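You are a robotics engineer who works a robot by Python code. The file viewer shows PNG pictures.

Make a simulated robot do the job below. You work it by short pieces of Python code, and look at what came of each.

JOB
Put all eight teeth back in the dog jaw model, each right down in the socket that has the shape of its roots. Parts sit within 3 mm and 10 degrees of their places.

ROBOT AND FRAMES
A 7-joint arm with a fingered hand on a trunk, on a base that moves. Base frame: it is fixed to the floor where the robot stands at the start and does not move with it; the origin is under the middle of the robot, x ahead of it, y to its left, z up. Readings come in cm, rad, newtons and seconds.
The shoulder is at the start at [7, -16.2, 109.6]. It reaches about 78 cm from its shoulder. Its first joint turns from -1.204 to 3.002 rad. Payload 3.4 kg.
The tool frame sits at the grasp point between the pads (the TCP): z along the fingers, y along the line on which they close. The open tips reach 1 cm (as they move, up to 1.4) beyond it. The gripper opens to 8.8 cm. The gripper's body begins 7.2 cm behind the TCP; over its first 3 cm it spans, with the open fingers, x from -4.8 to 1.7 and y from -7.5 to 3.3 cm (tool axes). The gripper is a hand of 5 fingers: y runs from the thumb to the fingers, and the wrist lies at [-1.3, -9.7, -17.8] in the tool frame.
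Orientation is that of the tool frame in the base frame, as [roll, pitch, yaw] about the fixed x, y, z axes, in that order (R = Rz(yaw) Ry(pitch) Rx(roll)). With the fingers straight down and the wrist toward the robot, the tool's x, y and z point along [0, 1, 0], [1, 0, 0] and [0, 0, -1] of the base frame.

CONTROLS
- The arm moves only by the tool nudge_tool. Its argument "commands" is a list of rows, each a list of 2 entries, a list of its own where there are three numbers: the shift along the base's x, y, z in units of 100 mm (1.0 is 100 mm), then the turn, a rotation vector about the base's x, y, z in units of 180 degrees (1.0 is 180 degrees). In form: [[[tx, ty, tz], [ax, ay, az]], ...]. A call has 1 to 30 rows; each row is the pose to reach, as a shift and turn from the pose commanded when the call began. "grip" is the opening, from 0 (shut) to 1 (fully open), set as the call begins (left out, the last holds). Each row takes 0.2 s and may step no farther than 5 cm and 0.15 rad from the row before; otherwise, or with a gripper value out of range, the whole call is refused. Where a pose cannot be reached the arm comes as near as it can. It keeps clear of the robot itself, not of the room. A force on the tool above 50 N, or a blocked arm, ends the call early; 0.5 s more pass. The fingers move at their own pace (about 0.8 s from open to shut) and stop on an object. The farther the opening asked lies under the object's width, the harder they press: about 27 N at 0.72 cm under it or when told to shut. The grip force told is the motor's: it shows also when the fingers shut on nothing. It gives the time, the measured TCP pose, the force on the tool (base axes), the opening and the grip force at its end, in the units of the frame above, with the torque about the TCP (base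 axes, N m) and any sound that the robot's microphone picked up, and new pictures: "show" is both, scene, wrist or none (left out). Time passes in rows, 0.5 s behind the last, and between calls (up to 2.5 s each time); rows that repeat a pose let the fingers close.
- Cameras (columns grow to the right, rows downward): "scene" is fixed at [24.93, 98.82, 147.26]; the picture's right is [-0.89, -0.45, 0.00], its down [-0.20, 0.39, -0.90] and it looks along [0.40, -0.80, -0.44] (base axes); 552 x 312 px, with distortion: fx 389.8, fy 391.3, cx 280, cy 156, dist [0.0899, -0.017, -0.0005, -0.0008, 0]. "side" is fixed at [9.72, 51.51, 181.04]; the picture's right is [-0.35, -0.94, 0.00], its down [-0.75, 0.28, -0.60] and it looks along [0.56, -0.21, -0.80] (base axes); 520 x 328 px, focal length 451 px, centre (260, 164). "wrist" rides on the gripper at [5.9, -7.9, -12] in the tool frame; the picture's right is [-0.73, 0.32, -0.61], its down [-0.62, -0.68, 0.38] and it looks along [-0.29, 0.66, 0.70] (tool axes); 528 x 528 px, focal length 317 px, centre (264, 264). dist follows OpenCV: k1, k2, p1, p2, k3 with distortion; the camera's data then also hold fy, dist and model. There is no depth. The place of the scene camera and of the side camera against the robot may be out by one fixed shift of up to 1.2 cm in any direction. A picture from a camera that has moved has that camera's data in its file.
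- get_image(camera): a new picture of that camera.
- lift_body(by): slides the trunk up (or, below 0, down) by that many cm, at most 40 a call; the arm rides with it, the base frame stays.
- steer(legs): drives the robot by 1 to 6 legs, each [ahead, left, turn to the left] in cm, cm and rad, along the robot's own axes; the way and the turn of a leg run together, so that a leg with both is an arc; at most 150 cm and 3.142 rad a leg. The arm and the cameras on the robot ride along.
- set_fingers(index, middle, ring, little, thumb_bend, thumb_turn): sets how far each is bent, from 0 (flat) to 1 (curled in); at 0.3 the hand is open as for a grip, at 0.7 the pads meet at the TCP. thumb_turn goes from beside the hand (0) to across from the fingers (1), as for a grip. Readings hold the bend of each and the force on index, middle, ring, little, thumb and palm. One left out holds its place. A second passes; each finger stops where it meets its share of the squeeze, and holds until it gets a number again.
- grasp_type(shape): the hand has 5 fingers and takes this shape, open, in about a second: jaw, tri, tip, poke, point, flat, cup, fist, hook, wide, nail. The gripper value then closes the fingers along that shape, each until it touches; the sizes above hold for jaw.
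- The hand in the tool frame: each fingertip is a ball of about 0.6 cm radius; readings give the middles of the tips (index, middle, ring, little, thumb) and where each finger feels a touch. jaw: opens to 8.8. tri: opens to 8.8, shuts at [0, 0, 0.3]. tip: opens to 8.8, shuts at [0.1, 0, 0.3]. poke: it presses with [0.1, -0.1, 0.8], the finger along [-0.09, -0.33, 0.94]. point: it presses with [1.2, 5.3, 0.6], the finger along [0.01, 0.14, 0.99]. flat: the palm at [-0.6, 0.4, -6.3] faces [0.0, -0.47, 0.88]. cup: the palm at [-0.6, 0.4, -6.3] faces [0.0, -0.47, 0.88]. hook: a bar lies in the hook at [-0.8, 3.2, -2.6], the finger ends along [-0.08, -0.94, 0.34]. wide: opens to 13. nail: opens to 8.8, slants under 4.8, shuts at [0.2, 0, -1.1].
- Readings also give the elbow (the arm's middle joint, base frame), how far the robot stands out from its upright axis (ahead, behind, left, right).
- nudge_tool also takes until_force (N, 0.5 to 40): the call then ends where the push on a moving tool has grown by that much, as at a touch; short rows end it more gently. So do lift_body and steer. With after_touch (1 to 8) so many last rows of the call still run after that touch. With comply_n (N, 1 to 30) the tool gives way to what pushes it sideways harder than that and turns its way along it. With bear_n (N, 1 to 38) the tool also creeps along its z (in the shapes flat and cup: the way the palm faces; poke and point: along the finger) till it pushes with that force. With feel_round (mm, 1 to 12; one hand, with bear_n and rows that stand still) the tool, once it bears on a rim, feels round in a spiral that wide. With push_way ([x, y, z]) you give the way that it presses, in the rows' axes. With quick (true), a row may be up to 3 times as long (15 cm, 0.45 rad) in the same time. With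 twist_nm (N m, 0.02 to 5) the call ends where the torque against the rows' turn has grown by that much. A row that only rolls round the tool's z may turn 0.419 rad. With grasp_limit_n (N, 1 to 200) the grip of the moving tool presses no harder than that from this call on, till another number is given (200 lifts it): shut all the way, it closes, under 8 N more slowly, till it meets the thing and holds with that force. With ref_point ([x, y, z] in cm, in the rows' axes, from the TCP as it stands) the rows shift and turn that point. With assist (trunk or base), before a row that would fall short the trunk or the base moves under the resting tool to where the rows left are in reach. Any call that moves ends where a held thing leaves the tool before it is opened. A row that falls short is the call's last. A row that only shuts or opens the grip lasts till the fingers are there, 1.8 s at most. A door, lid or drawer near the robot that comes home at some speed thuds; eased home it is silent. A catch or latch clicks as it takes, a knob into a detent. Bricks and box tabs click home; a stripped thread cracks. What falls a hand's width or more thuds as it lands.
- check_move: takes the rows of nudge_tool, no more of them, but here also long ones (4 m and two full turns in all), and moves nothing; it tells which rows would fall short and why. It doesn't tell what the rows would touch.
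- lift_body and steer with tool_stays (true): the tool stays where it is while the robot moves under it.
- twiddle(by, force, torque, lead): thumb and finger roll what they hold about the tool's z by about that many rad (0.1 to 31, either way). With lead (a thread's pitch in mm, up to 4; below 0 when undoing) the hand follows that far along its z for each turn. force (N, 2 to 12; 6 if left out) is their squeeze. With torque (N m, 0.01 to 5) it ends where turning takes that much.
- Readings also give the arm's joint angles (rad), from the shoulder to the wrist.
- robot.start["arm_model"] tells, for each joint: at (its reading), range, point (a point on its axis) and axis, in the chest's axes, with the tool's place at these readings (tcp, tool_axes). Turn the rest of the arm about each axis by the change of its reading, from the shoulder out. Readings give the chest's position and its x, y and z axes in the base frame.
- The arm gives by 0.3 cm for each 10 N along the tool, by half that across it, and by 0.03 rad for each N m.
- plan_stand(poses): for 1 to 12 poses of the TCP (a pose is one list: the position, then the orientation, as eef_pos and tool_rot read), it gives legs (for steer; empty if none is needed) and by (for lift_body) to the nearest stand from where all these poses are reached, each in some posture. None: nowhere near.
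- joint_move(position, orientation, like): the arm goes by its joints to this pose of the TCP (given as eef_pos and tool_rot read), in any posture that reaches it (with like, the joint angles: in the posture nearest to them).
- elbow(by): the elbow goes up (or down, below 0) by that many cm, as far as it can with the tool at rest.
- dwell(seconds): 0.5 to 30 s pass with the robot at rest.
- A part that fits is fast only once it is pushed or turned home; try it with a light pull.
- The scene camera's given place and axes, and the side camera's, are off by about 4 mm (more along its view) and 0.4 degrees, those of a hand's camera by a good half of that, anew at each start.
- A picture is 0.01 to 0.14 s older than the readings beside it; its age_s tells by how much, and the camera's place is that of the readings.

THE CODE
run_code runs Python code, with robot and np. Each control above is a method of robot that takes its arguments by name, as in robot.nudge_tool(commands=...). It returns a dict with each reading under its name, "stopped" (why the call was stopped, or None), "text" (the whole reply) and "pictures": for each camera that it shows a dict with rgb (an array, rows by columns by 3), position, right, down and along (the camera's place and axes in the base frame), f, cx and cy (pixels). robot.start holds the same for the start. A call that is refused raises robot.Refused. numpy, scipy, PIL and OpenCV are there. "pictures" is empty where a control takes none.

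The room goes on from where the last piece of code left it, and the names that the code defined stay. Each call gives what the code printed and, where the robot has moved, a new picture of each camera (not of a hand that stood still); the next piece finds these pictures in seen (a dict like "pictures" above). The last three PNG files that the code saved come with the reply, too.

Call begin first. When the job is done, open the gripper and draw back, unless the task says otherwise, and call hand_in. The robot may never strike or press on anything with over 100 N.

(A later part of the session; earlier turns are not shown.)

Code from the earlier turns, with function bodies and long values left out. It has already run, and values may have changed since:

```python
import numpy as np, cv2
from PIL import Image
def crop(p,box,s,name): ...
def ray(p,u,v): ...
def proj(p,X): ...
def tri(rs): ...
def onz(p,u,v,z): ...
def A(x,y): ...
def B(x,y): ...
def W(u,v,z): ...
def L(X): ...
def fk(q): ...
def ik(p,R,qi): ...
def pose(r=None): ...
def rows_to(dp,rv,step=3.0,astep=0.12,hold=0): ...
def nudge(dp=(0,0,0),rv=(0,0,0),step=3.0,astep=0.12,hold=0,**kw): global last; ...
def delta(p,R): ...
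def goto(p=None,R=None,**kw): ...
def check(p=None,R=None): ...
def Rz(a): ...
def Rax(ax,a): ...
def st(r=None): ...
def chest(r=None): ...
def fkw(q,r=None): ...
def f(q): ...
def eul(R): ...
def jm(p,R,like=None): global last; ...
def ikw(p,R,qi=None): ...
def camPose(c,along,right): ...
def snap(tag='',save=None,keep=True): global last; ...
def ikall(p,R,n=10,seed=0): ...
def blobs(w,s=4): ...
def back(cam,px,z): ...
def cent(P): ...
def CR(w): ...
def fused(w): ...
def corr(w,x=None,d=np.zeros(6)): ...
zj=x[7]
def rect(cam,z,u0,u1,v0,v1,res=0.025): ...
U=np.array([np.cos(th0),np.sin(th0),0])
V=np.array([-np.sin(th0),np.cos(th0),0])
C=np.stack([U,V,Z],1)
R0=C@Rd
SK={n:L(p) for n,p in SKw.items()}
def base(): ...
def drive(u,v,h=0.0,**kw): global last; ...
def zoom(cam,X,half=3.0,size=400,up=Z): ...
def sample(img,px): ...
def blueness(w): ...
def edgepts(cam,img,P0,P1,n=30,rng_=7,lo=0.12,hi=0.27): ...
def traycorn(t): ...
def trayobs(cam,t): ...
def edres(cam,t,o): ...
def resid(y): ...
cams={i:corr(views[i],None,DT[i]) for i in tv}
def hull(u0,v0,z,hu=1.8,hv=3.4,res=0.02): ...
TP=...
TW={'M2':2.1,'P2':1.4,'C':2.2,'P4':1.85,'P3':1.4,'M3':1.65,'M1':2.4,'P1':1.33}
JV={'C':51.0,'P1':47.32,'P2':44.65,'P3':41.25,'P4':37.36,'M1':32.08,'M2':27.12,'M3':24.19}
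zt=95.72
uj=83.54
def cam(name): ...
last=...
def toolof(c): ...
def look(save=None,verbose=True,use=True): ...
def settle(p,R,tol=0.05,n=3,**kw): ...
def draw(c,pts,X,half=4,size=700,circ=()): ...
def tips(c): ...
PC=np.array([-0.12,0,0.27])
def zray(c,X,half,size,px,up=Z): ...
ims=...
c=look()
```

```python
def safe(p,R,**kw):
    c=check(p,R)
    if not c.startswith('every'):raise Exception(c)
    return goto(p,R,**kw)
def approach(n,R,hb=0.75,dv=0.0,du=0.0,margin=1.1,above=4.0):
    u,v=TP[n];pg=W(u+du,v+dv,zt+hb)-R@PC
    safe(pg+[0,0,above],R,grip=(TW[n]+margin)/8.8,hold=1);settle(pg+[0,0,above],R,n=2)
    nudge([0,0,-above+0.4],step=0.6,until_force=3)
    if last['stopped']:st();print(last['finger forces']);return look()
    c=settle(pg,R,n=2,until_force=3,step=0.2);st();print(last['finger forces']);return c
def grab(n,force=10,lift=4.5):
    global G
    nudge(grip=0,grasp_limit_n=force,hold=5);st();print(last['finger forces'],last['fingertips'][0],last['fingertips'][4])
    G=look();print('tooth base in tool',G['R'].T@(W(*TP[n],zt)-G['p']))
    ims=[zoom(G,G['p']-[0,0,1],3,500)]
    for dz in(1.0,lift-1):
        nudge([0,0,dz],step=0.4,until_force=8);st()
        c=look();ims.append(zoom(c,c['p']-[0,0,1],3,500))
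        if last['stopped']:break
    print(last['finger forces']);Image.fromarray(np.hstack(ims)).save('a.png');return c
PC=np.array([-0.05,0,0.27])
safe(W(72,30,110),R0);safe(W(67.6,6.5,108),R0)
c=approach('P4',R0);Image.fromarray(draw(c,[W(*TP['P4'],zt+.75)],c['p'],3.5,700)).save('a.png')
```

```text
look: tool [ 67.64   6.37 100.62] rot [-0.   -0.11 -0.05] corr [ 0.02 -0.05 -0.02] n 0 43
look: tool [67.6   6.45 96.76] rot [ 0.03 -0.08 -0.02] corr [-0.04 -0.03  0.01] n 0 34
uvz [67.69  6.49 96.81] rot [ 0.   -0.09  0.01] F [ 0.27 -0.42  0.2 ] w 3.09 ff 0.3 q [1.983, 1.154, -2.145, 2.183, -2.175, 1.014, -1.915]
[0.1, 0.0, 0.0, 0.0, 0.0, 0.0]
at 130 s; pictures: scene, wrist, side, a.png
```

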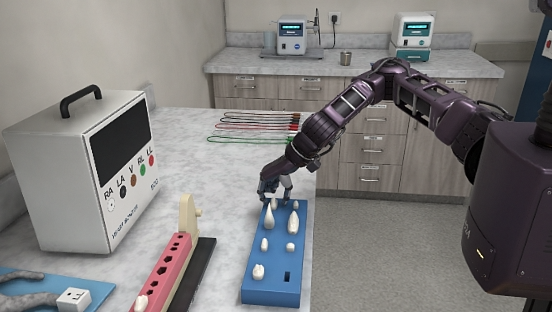

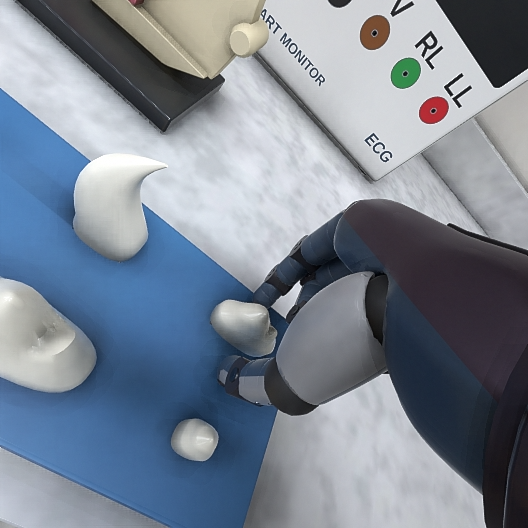

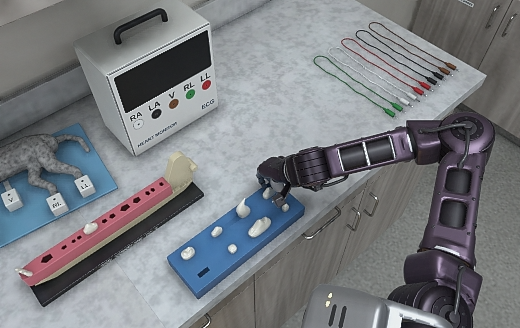

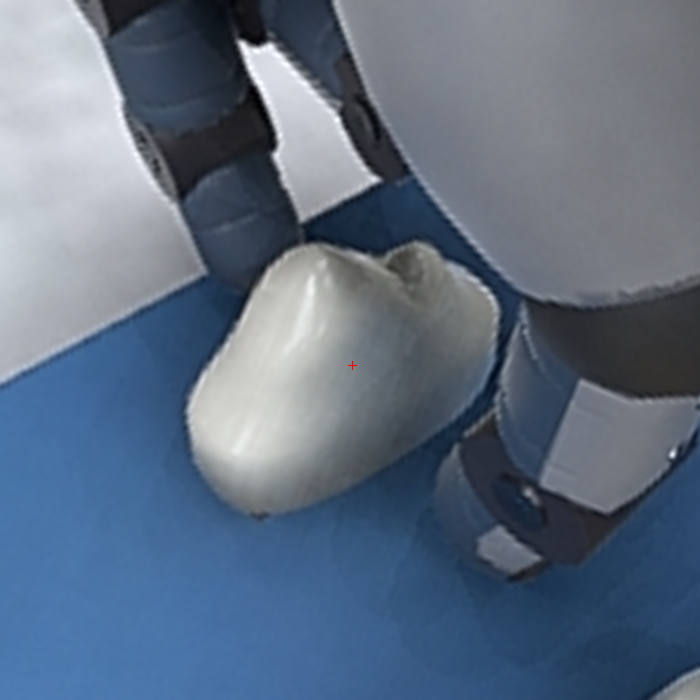

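```python
c=grab('P4')
```

```text
uvz [67.52  6.55 96.77] rot [ 0.   -0.09  0.01] F [ 0.69 -0.15  0.5 ] w 1.22 ff 10.0 q [1.983, 1.154, -2.145, 2.183, -2.175, 1.014, -1.915]
[8.6, 0.0, 0.0, 0.0, 7.9, 0.1] [-0.01, 1.01, 0.3] [0.06, -1.12, 0.2]
look: tool [67.6   6.47 96.79] rot [ 0.03 -0.12 -0.02] corr [ 0.02 -0.04  0.05] n 0 31
tooth base in tool [-0.06  0.02  1.07]
uvz [67.69  6.45 97.78] rot [ 0.   -0.09  0.01] F [ 0.33  0.3  -0.1 ] w 1.21 ff 9.6 q [2.005, 1.157, -2.133, 2.182, -2.138, 1.028, -1.939]
look: tool [67.69  6.42 97.76] rot [ 0.04 -0.1  -0.04] corr [ 0.03 -0.01 -0.02] n 0 37
uvz [ 67.68   6.37 101.31] rot [ 0.   -0.09  0.01] F [ 0.57  0.1  -0.4 ] w 1.21 ff 9.8 q [2.08, 1.164, -2.086, 2.182, -2.019, 1.089, -2.005]
look: tool [ 67.64   6.46 101.24] rot [ 0.06 -0.09 -0.05] corr [-0.04  0.01 -0.  ] n 0 44
[8.3, 0.0, 0.0, 0.0, 8.2, 0.1]
at 136 s; pictures: scene, wrist, side, a.png
```

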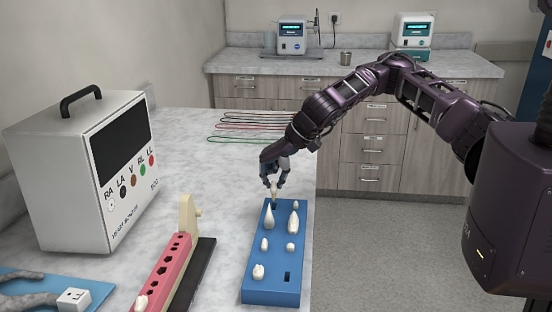

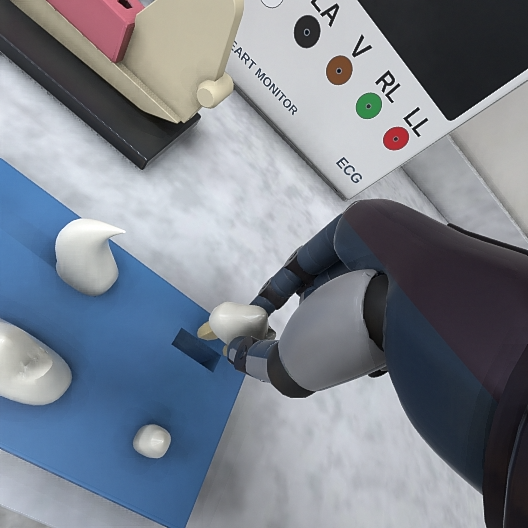

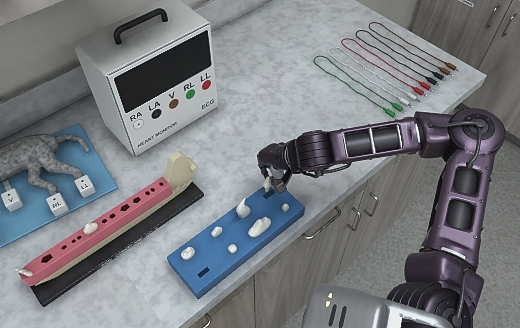

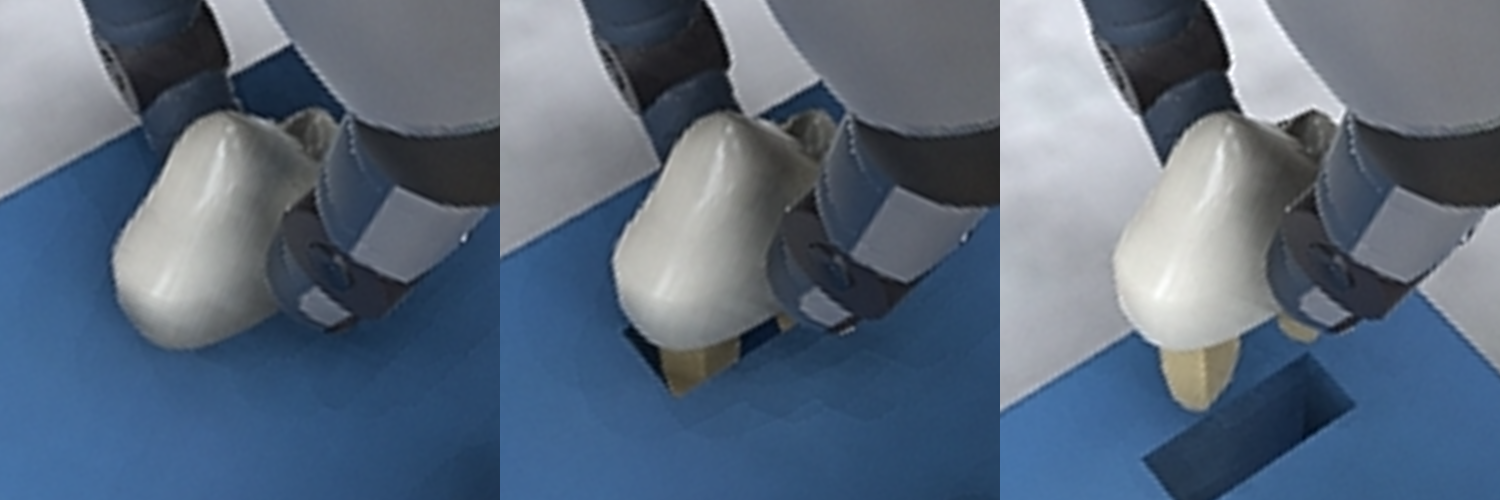

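```python
SOC={'C':['C'],'P1':['P1'],'P2':['P2a','P2b'],'P3':['P3a','P3b'],'P4':['P4a','P4b'],'M1':['M1a','M1b'],'M2':['M2a','M2b'],'M3':['M3']}
def seatpose(n,R,du=0.05,dv=-0.05):
    tb=G['R'].T@(W(*TP[n],zt)-G['p']);return W(uj+du,JV[n]+dv,zj)-R@tb
def shot(n,c,half=2.5,size=500):return draw(c,[C@SK[k] for k in SOC[n]],c['p']-[0,0,2],half,size)
def hover(n,R,h=3.4,hs=(1.0,0.7),**kw):
    global PS
    PS=seatpose(n,R,**kw);safe(PS+[0,0,h+2],R);safe(PS+[0,0,h],R,hold=1);c=settle(PS+[0,0,h],R);ims=[shot(n,c)]
    for dz in hs:
        nudge([0,0,-dz],step=0.25,until_force=3);st();c=look();ims.append(shot(n,c))
        if last['stopped']:break
    print('to seat',L(PS-c['p']));Image.fromarray(np.hstack(ims)).save('a.png');return c
safe(W(67.6,6.5,109),R0);safe(W(72,34,109),R0)
c=hover('P4',R0)
```

```text
look: tool [ 83.57  37.31 103.71] rot [ 0.01 -0.13 -0.05] corr [ 0.01 -0.02 -0.  ] n 6 0
uvz [ 83.57  37.27 102.81] rot [-0.06 -0.09  0.01] F [-0.12  0.26 -0.1 ] w 1.21 ff 10.2 q [1.873, -0.009, -1.988, 1.094, -1.716, 1.051, -1.936]
look: tool [ 83.56  37.3  102.73] rot [ 0.03 -0.08 -0.06] corr [ 0.03  0.06 -0.05] n 6 0
uvz [ 83.53  37.3  101.98] rot [-0.06 -0.09  0.01] F [ 0.23 -0.52 -0.4 ] w 1.21 ff 9.7 q [1.862, -0.007, -1.997, 1.101, -1.728, 1.04, -1.92]
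look: tool [ 83.56  37.28 102.01] rot [-0.03 -0.06 -0.09] corr [ 0.04 -0.05 -0.  ] n 6 0
to seat [ 0.01  0.09 -1.71]
at 147 s; pictures: scene, wrist, side, a.png
```

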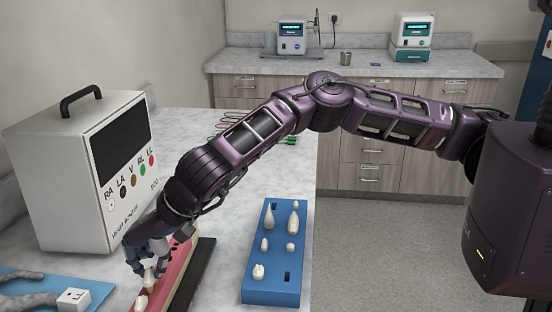

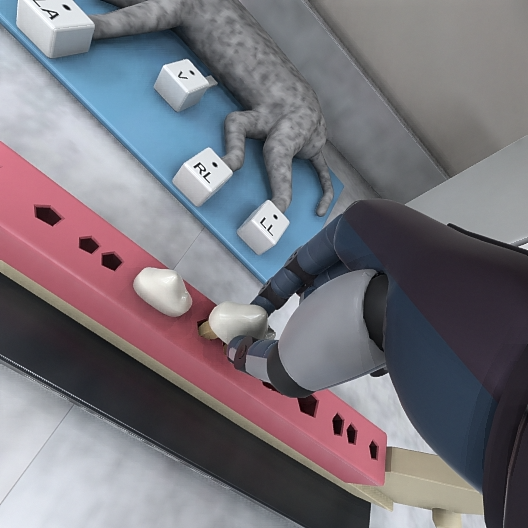

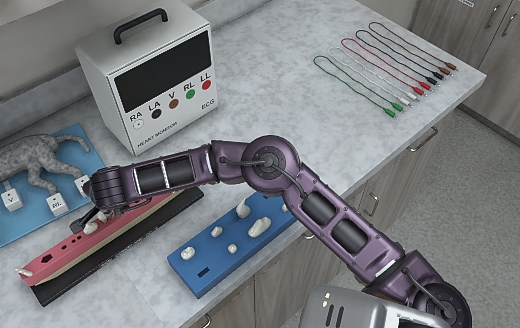

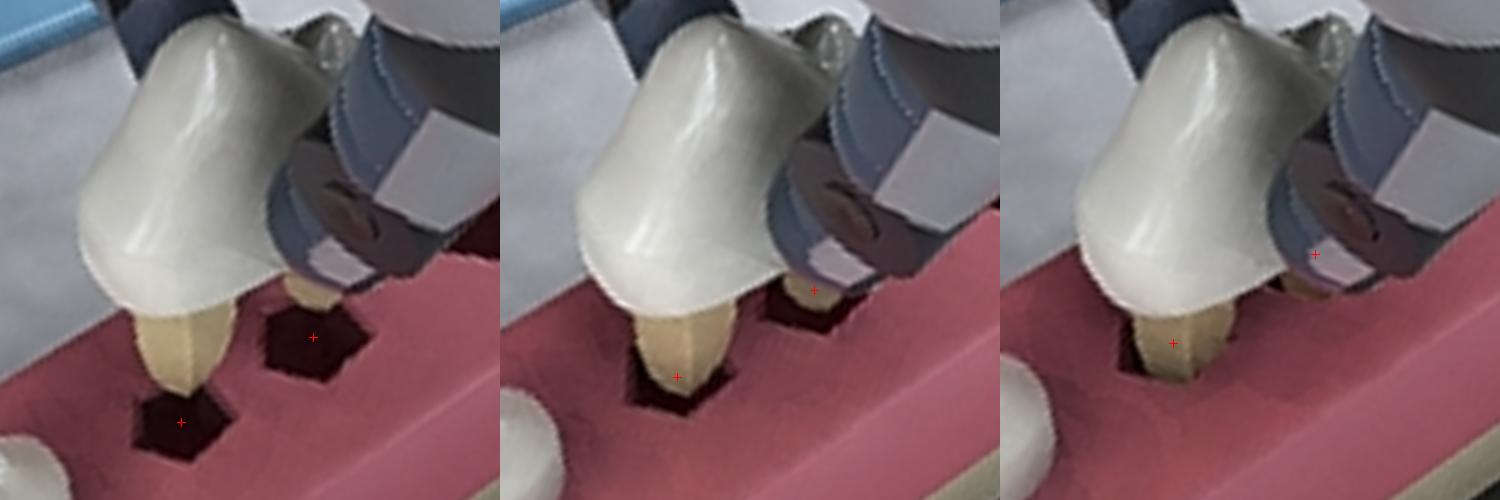

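```python
def seat(n,du=0,dv=0,F=6):
    if du or dv:nudge(W(du,dv,0))
    c=look(verbose=False);h=(c['p']-PS)[2]
    if h>0.3:nudge([0,0,-(h-0.25)],step=0.2,until_force=4);st()
    if h<=0.3 or not last['stopped']:nudge([0,0,-0.7],step=0.1,until_force=F);st()
    c=look();print('above seat',L(c['p']-PS),last['finger forces']);Image.fromarray(shot(n,c,3,700)).save('a.png');return c
def release(n,up=6,back=(-4,-3,0)):
    nudge(grip=(TW[n]+1.0)/8.8,hold=4);st()
    nudge([0,0,up],step=1.0,until_force=5);nudge(W(*back),hold=1);c=look()
    Image.fromarray(zoom(c,W(uj,JV[n],100),5,800)).save('b.png');return c
c=seat('P4',0.0,0.1)
if abs((c['p']-PS)[2])<0.12:release('P4')
```

```text
uvz [ 83.59  37.45 100.55] rot [-0.06 -0.09  0.01] F [ 0.9   0.41 -0.2 ] w 1.17 ff 10.5 q [1.84, -0.012, -2.011, 1.103, -1.751, 1.023, -1.897]
STOP: stopped in row 7: the force on the tool changed by as much as was asked; the commanded pose now lies on the row's line, as far along as the tool got
uvz [ 83.68  37.24 100.47] rot [ 0.   -0.09  0.01] F [ 1.02 -0.7   2.3 ] w 1.17 ff 9.8 q [1.852, -0.021, -2.04, 1.1, -1.726, 1.004, -1.894]
look: tool [ 83.57  37.4  100.38] rot [ 0.09 -0.08 -0.04] corr [-0.01  0.07 -0.02] n 6 0
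above seat [-0.01  0.03  0.07] [9.3, 0.0, 0.0, 0.0, 8.7, 0.0]
uvz [ 83.6   37.5  100.37] rot [ 0.   -0.09  0.01] F [-0.41  0.05  0.  ] w 2.93 ff 0.1 q [1.85, -0.021, -2.04, 1.101, -1.728, 1.002, -1.892]
look: tool [ 79.52  34.4  106.37] rot [ 0.05 -0.16 -0.06] corr [-0.04 -0.03  0.02] n 5 0
at 157 s; pictures: scene, wrist, side, a.png, b.png
```

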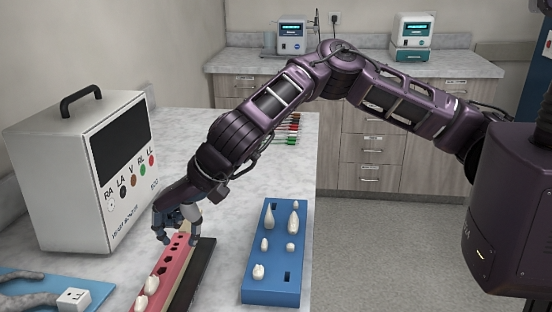

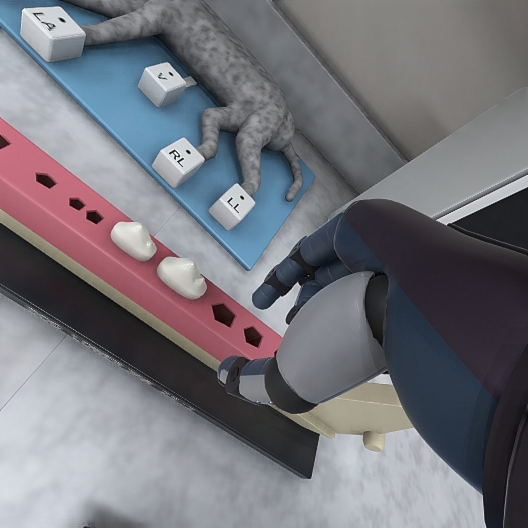

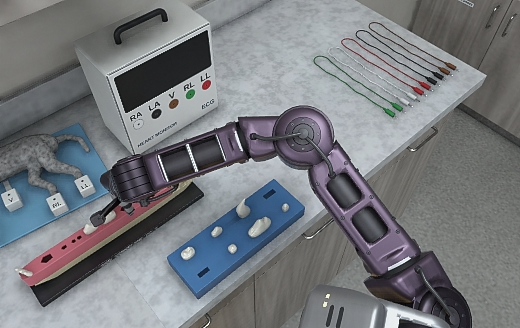

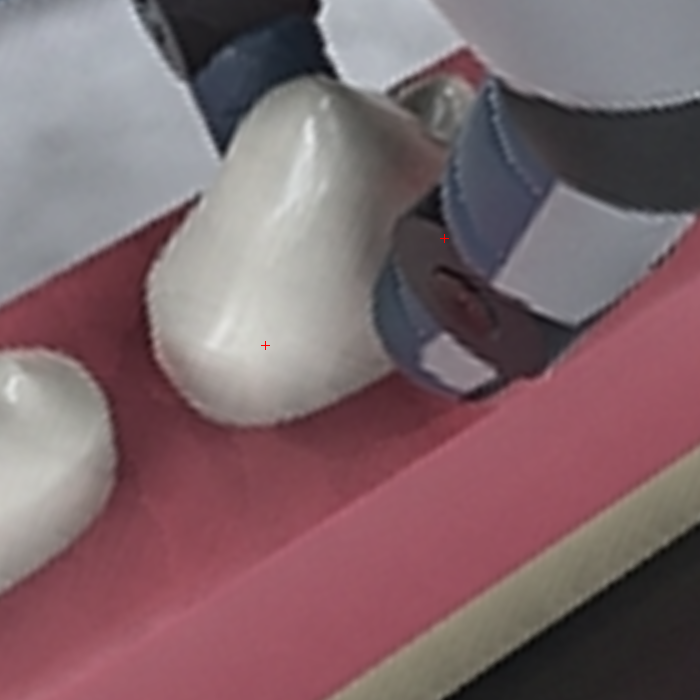

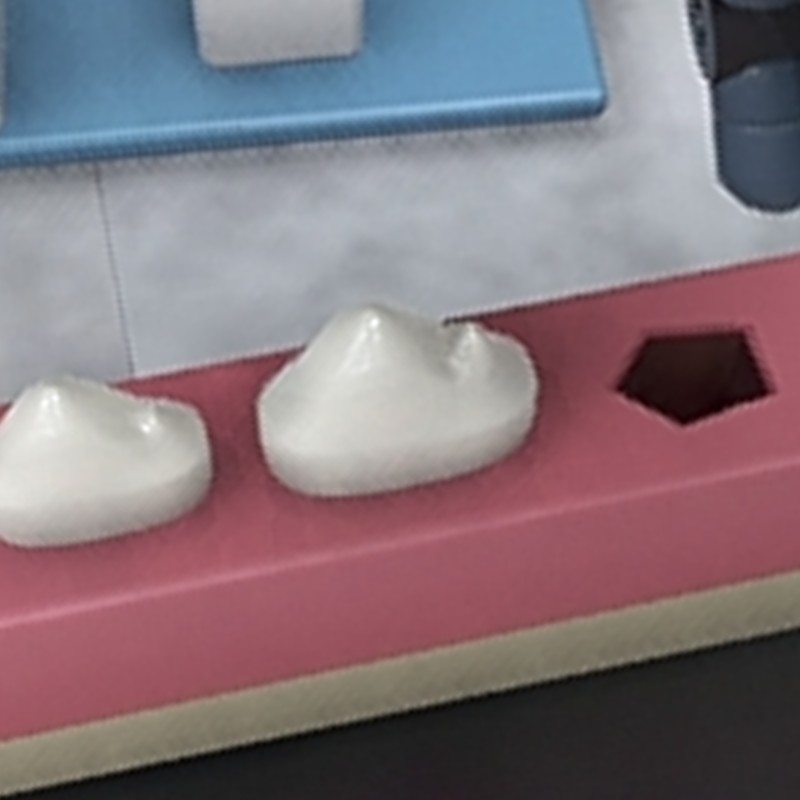

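```python
def rectu(cam,u,v0,v1,z0,z1,res=0.025):
    zz,vv=np.meshgrid(np.arange(z1,z0,-res),np.arange(v1,v0,-res),indexing='ij')
    X=np.stack([zz*0+u,vv,zz],-1).reshape(-1,3)@C.T;px=proj(cam,X).astype(np.float32).reshape(*zz.shape,2)
    im=cv2.remap(np.ascontiguousarray(cam['rgb']),px[...,0],px[...,1],cv2.INTER_CUBIC)
    for v in range(int(np.ceil(v0)),int(v1)+1):
        x=int((v1-v)/res);im[::6,x:x+1]=(255,0,0)
        if v%2==0:cv2.putText(im,str(v),(x+2,12),0,0.45,(255,255,0),1)
    for z in range(int(np.ceil(z0)),int(z1)+1):
        y=int((z1-z)/res);im[y:y+1,::6]=(255,0,0)
        if z%2==0:cv2.putText(im,str(z),(0,y-2),0,0.45,(255,255,0),1)
    return im
Image.fromarray(np.hstack([rectu(cams[14],83.5,14,28,96,108),rectu(cams[13],67.62,9,19,92,104),rectu(cams[15],62.42,10,18,92,104)])).save('a.png')
Image.fromarray(np.hstack([rectu(cams[14],62.42,4.9,7.9,95,99,0.008),rectu(cams[13],62.42,4.9,7.9,95,99,0.008),rectu(cams[15],62.42,19.9,22.9,95,99,0.008),rectu(cams[15],67.62,19.9,22.9,95,99,0.008)])).save('b.png')
```

```text
at 157 s; pictures: a.png, b.png
```

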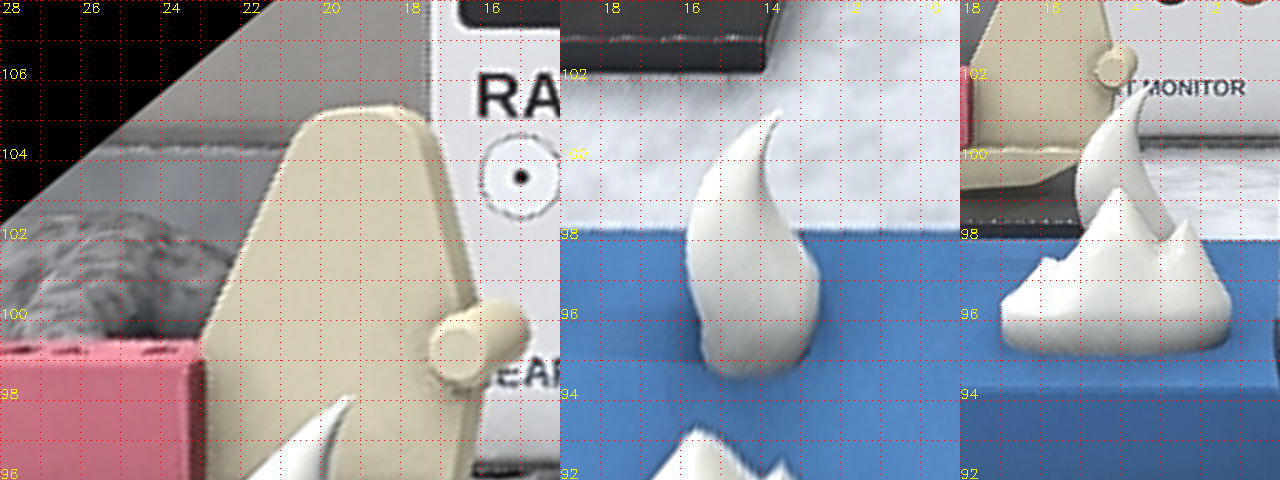

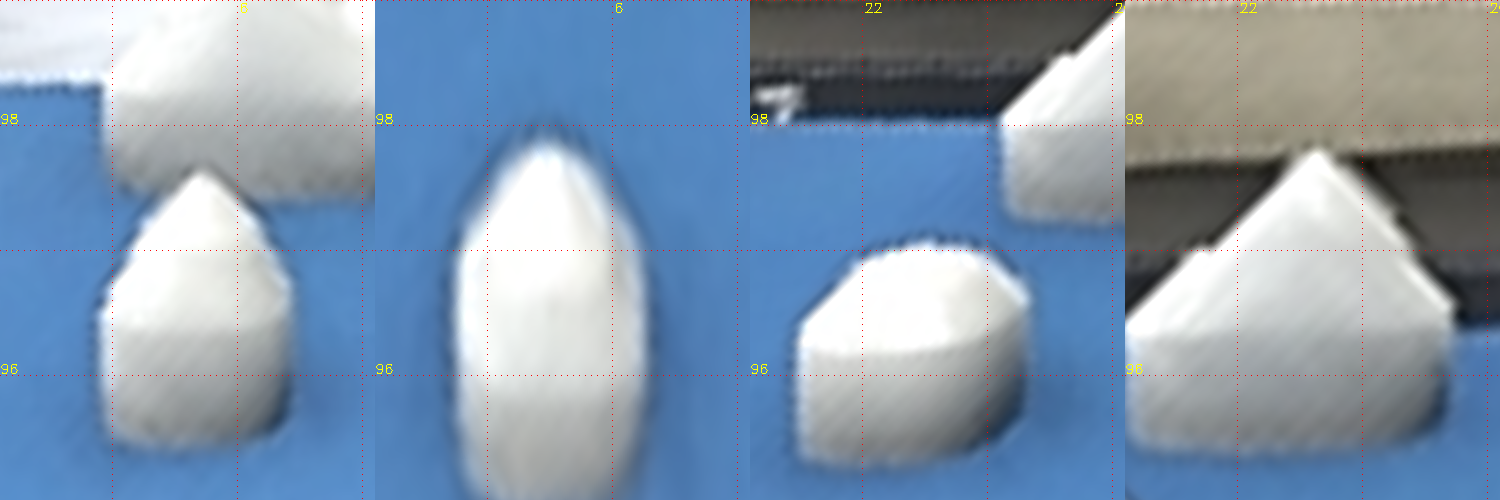

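```python
safe(W(72,30,110),R0);safe(W(62.4,6.5,108),R0)
c=approach('P1',R0,hb=0.72)
if not last['stopped']:
    c=grab('P1',force=8,lift=4)
    Image.fromarray(zoom(c,c['p']-[0,0,1.8],1.5,700)).save('b.png')
```

```text
look: tool [ 62.47   6.43 100.69] rot [ 0.12  0.17 -0.1 ] corr [ 0.01 -0.    0.01] n 0 30
look: tool [62.48  6.45 96.68] rot [ 0.07  0.24 -0.09] corr [0.03 0.   0.03] n 0 15
uvz [62.57  6.55 96.6 ] rot [ 0.11  0.21 -0.11] F [ 1.04 -0.07  0.  ] w 2.18 ff 0.1 q [2.054, 1.276, -2.196, 2.382, -2.218, 1.1, -1.868]
[0.1, 0.0, 0.0, 0.1, 0.0, 0.0]
uvz [62.58  6.55 96.61] rot [ 0.11  0.21 -0.11] F [ 2.2 -0.4  0.6] w 0.45 ff 8.4 q [2.054, 1.278, -2.196, 2.384, -2.218, 1.101, -1.868]
[9.0, 0.0, 0.0, 0.1, 6.6, 0.0] [0.12, 0.99, 0.35] [-0.03, -0.94, 0.16]
look: tool [62.49  6.44 96.7 ] rot [ 0.06  0.22 -0.09] corr [0.03 0.   0.03] n 0 16
tooth base in tool [-0.03 -0.07  0.98]
uvz [62.48  6.59 97.72] rot [ 0.11  0.15 -0.11] F [1.01 0.69 0.1 ] w 0.38 ff 8.2 q [2.079, 1.278, -2.176, 2.384, -2.176, 1.119, -1.888]
look: tool [62.47  6.49 97.72] rot [ 0.07  0.1  -0.14] corr [ 0.   -0.03  0.02] n 0 26
uvz [ 62.3    6.46 100.6 ] rot [ 0.11  0.21 -0.11] F [-0.35  0.77  0.  ] w 0.5 ff 8.2 q [2.147, 1.288, -2.124, 2.382, -2.056, 1.171, -1.951]
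look: tool [ 62.38   6.44 100.65] rot [ 0.1   0.2  -0.05] corr [ 0.05 -0.01  0.05] n 0 26
[8.3, 0.0, 0.1, 0.0, 8.4, 0.0]
at 172 s; pictures: scene, wrist, side, a.png, b.png
```

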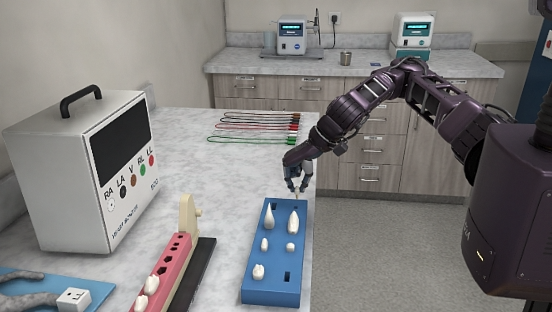

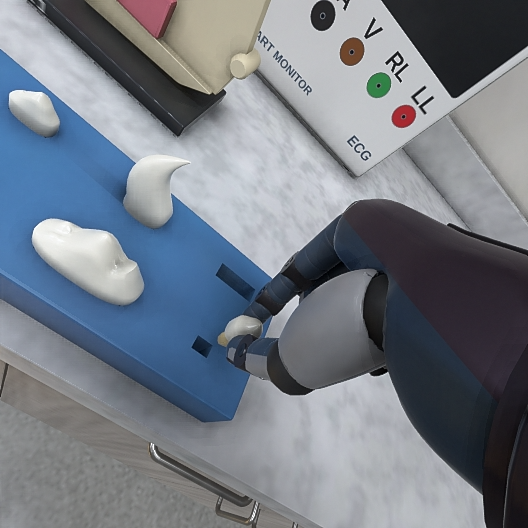

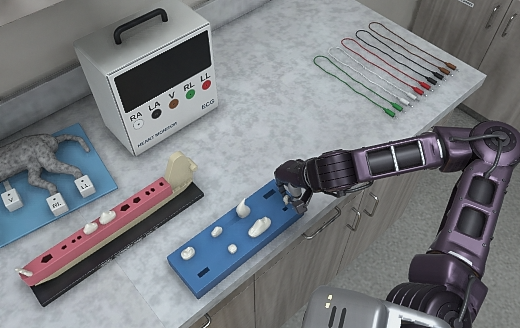

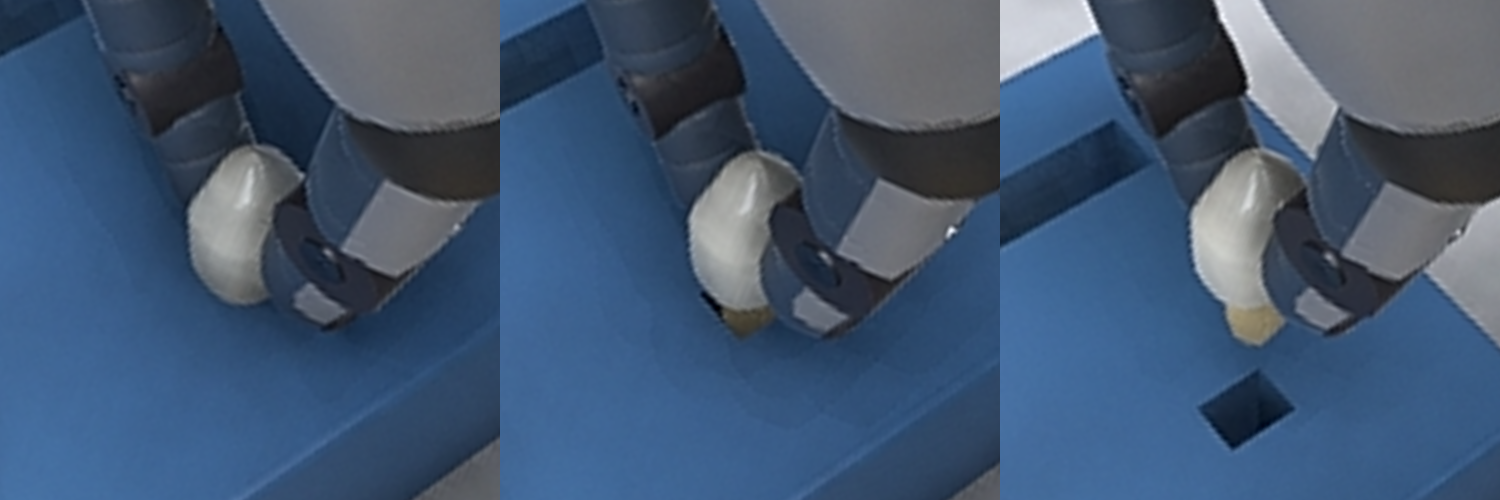

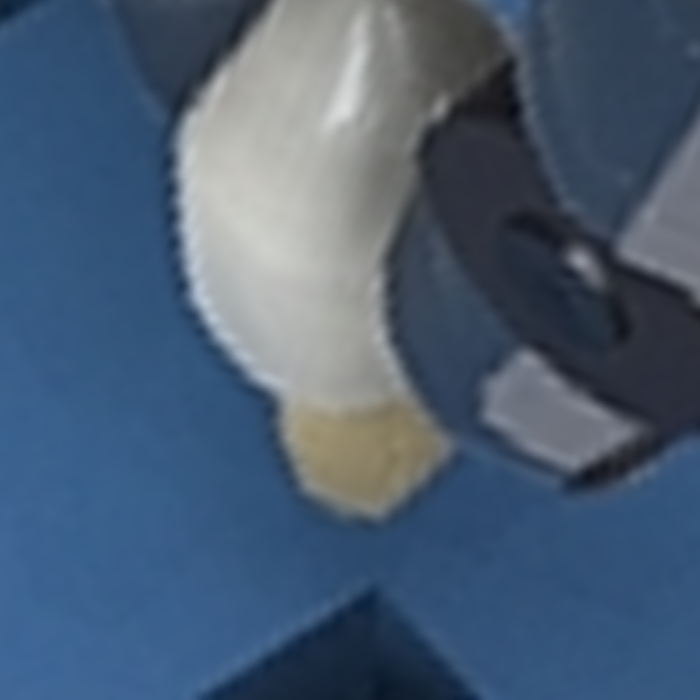

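```python
def inspect(yaws=(0.0,0.65,1.3),half=1.8,dz=1.8,size=450):
    ims=[]
    for yaw in yaws:
        Rv=Rz(yaw)@Rax(V,-0.3)@R0
        for p in [W(57,56,128),W(57,54,126),W(57,52,122),W(57,50,120)]:
            if check(p,Rv).startswith('every'):goto(p,Rv,hold=1);break
        else:print('no reach',yaw);continue
        c=look(use=False);X=c['p']+c['R'][:,2]*dz
        s1=dict(cam('scene'));s1['rgb']=np.mean([s1['rgb']]+[cam('scene')['rgb'] for k in range(2)],0).astype(np.uint8)
        ims.append(np.vstack([zoom(s1,X,half,size),zoom(c,X,half*0.8,size,up=-c['R'][:,2])]))
    Image.fromarray(np.hstack(ims)).save('a.png')
safe(W(62.4,6.5,108),R0);safe(W(62,32,112),R0);safe(W(57,48,120),R0);inspect()
```

```text
look: tool [ 56.93  52.   121.88] rot [ -0.01 -17.16   0.15] corr [0. 0. 0.] n 0 0
look: tool [ 56.99  55.97 127.9 ] rot [  5.56 -16.46  36.77] corr [0. 0. 0.] n 0 0
look: tool [ 57.02  55.92 128.  ] rot [ 10.86 -14.84  74.16] corr [0. 0. 0.] n 0 0
at 184 s; pictures: scene, wrist, side, a.png
```

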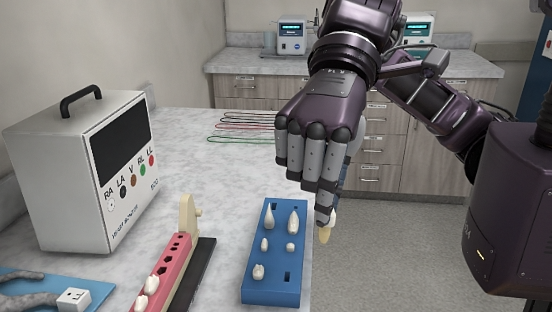

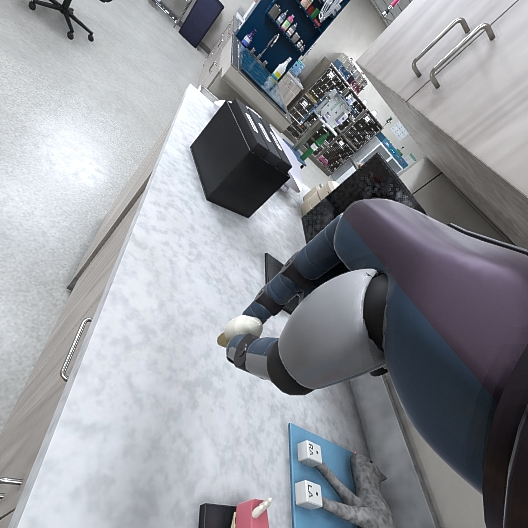

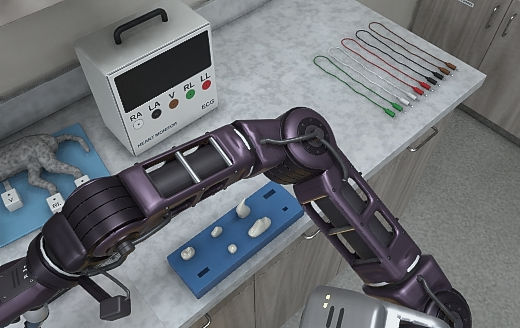

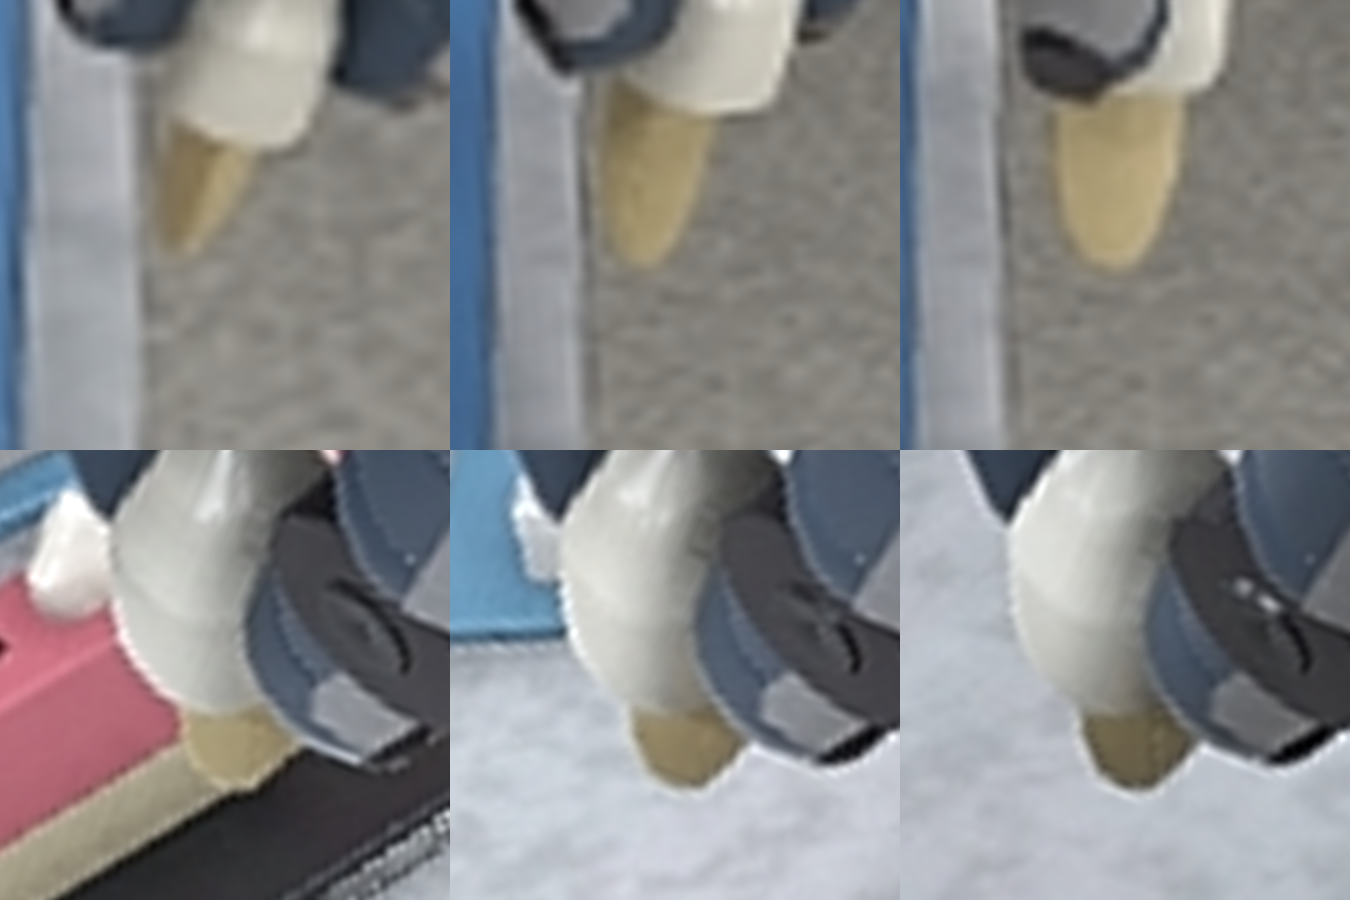

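```python
safe(W(60,44,118),Rz(0.3)@R0);safe(W(68,40,111),R0)
drive(25.5,35);st()
safe(W(80,47,108),R0)
c=hover('P1',R0,h=2.8,hs=(1.0,0.6),dv=0.02)
```

```text
base [25.32 35.04] -0.0121
uvz [ 73.15  45.34 110.92] rot [-0.06  0.15  0.29] F [ 0.06  0.73 -0.2 ] w 0.51 ff 7.8 q [2.311, 0.037, -1.986, 1.714, -1.529, 1.141, -1.508]
look: tool [ 83.66  47.36 103.01] rot [-0.02  0.06 -0.18] corr [ 0.04 -0.05 -0.02] n 4 0
uvz [ 83.72  47.29 101.95] rot [ 0.    0.03 -0.17] F [-0.14 -0.37 -0.8 ] w 0.51 ff 8.2 q [1.751, -0.038, -1.744, 1.234, -1.976, 1.286, -1.775]
look: tool [ 83.74  47.28 101.98] rot [-0.05  0.01 -0.21] corr [ 0.01 -0.05  0.01] n 6 0
uvz [ 83.67  47.45 101.51] rot [ 0.    0.03 -0.17] F [0.13 0.06 0.5 ] w 0.51 ff 7.9 q [1.742, -0.04, -1.751, 1.237, -1.984, 1.279, -1.766]
look: tool [ 83.69  47.35 101.43] rot [ 0.02  0.03 -0.15] corr [ 0.07 -0.07 -0.03] n 5 0
to seat [-0.03  0.03 -1.22]
at 196 s; pictures: scene, wrist, side, a.png
```

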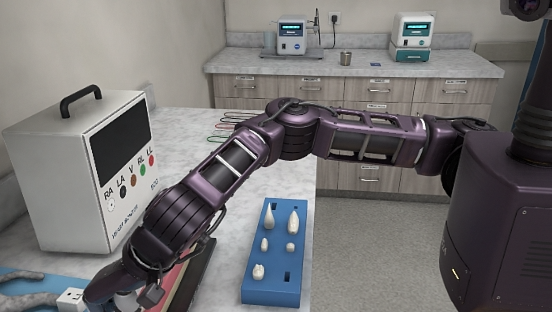

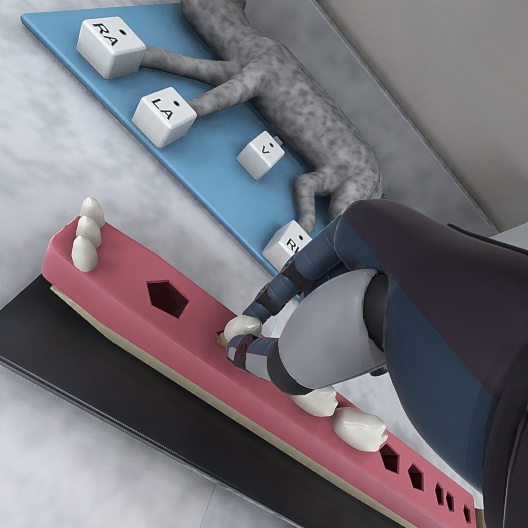

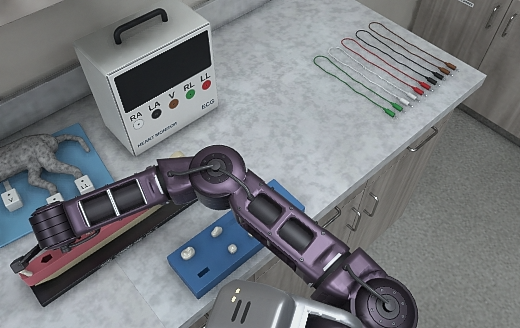

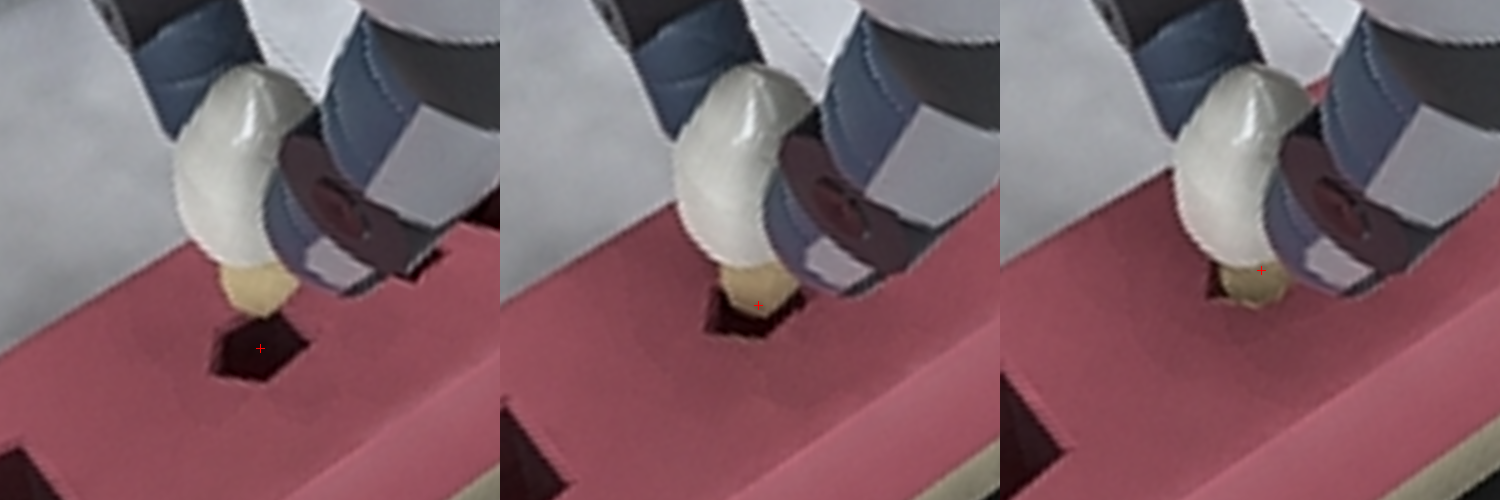

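```python
c=seat('P1',-0.03,0.02,F=5)
if abs((c['p']-PS)[2])<0.12:release('P1')
```

```text
uvz [ 83.73  47.32 100.33] rot [-0.   -0.09 -0.17] F [1.53 0.38 0.5 ] w 0.5 ff 8.1 q [1.726, -0.038, -1.763, 1.246, -2.0, 1.271, -1.751]
STOP: stopped in row 6: the force on the tool changed by as much as was asked; the commanded pose now lies on the row's line, as far along as the tool got
uvz [ 83.62  47.39 100.15] rot [-0.   -0.09 -0.17] F [ 0.47 -1.03  2.9 ] w 0.51 ff 7.9 q [1.723, -0.042, -1.765, 1.237, -2.002, 1.267, -1.751]
look: tool [ 83.69  47.37 100.23] rot [-0.03 -0.05 -0.23] corr [ 0.06 -0.02  0.03] n 5 0
above seat [ 0.03 -0.01  0.01] [9.0, 0.1, 0.0, 0.1, 7.8, 0.1]
uvz [ 83.59  47.39 100.13] rot [ 0.    0.03 -0.17] F [-0.49 -0.46 -0.7 ] w 2.21 ff 0.0 q [1.723, -0.04, -1.765, 1.241, -2.002, 1.267, -1.749]
look: tool [ 79.61  44.27 106.26] rot [ 0.11 -0.13 -0.13] corr [ 0.01 -0.03  0.03] n 4 0
at 205 s; pictures: scene, wrist, side, a.png, b.png
```

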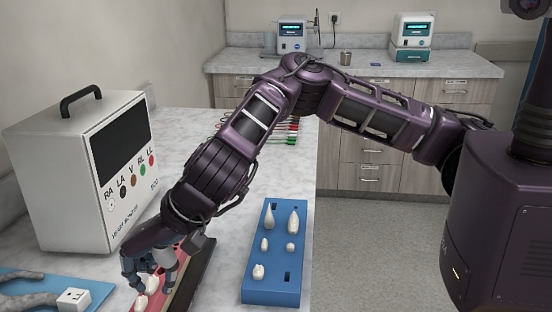

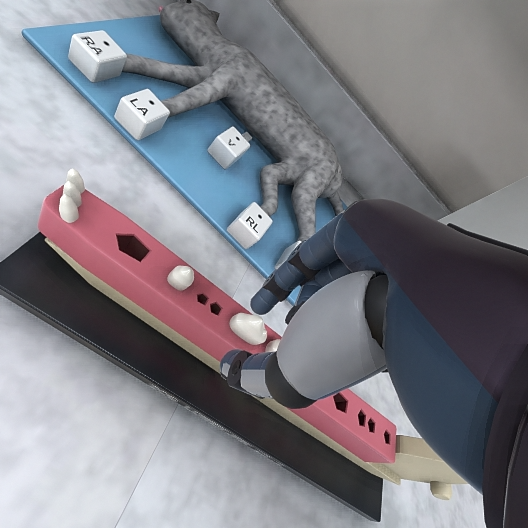

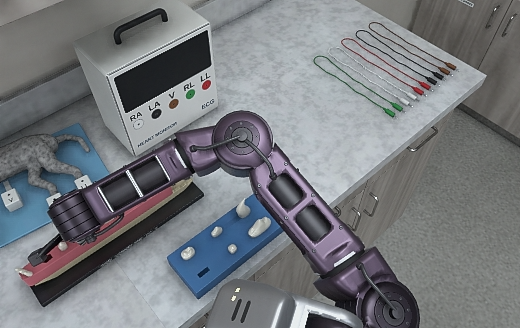

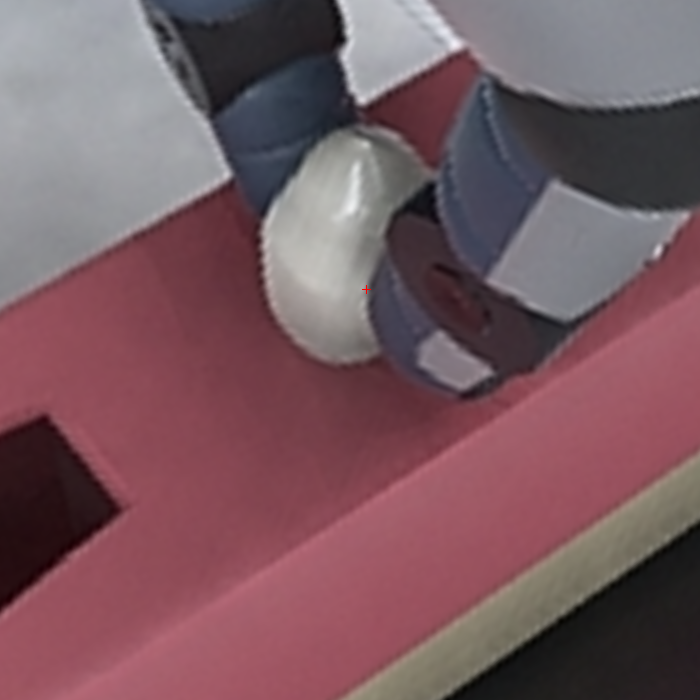

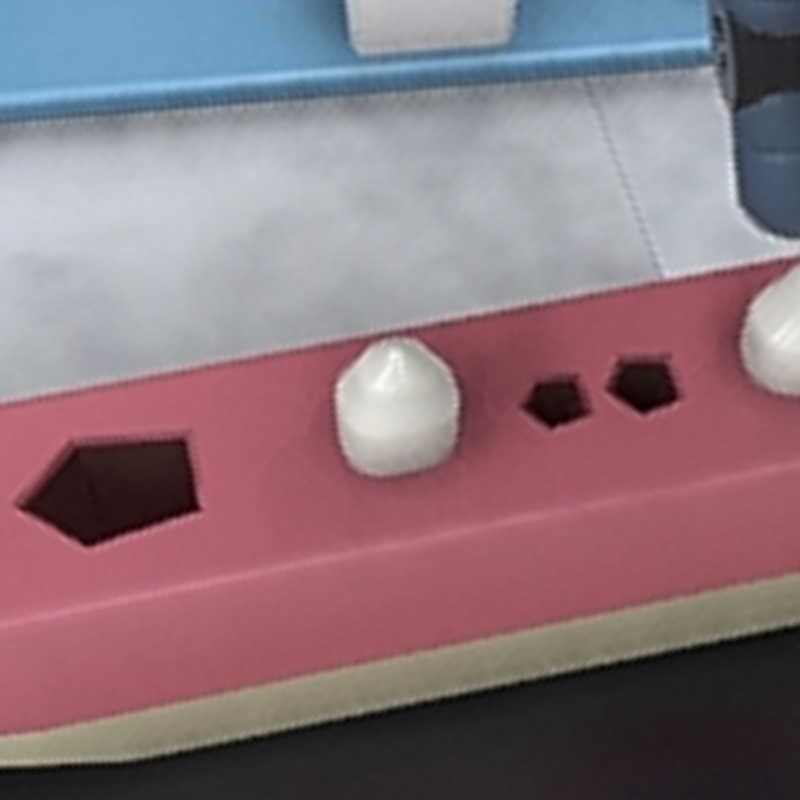

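```python
RC=Rax(U,0.35)@R0
print(*ikw(W(67.6,14.2,97),RC),*ikw(W(uj,51.3,100.5),RC),*ikw(W(uj,51.3,108),RC))
safe(W(74,30,111),R0);safe(W(67.6,14.2,108),RC,grip=0.4)
c=approach('C',RC,hb=1.0,dv=0.25,margin=1.2,above=7.0)
Image.fromarray(np.hstack([draw(c,[W(*TP['C'],zt+1)],c['p']+[0,0,2],4.5,700),zoom(cam('scene'),c['p']+[0,0,2],7,700)])).save('a.png')
```

```text
[ 1.16  1.42 -1.29  2.31 -2.08  0.88 -2.  ] 0.002251062718756168 [ 1.74  0.02 -1.85  1.33 -1.98  0.92 -1.49] 0.0008386095402398502 [ 1.91  0.02 -1.83  1.29 -1.77  0.96 -1.6 ] 0.0008786535865005773
look: tool [ 67.59  14.08 104.02] rot [20.31  0.08 -0.13] corr [ 0.02 -0.04  0.08] n 1 40
look: tool [67.62 14.18 97.05] rot [20.36  0.09 -0.21] corr [0.03 0.   0.02] n 0 31
uvz [67.66 14.21 97.  ] rot [20.34  0.05 -0.2 ] F [0.76 0.03 0.3 ] w 3.28 ff 0.0 q [2.053, 1.388, -2.225, 2.321, -2.079, 0.768, -1.892]
[0.0, 0.0, 0.1, 0.1, 0.0, 0.1]
at 216 s; pictures: scene, wrist, side, a.png
```

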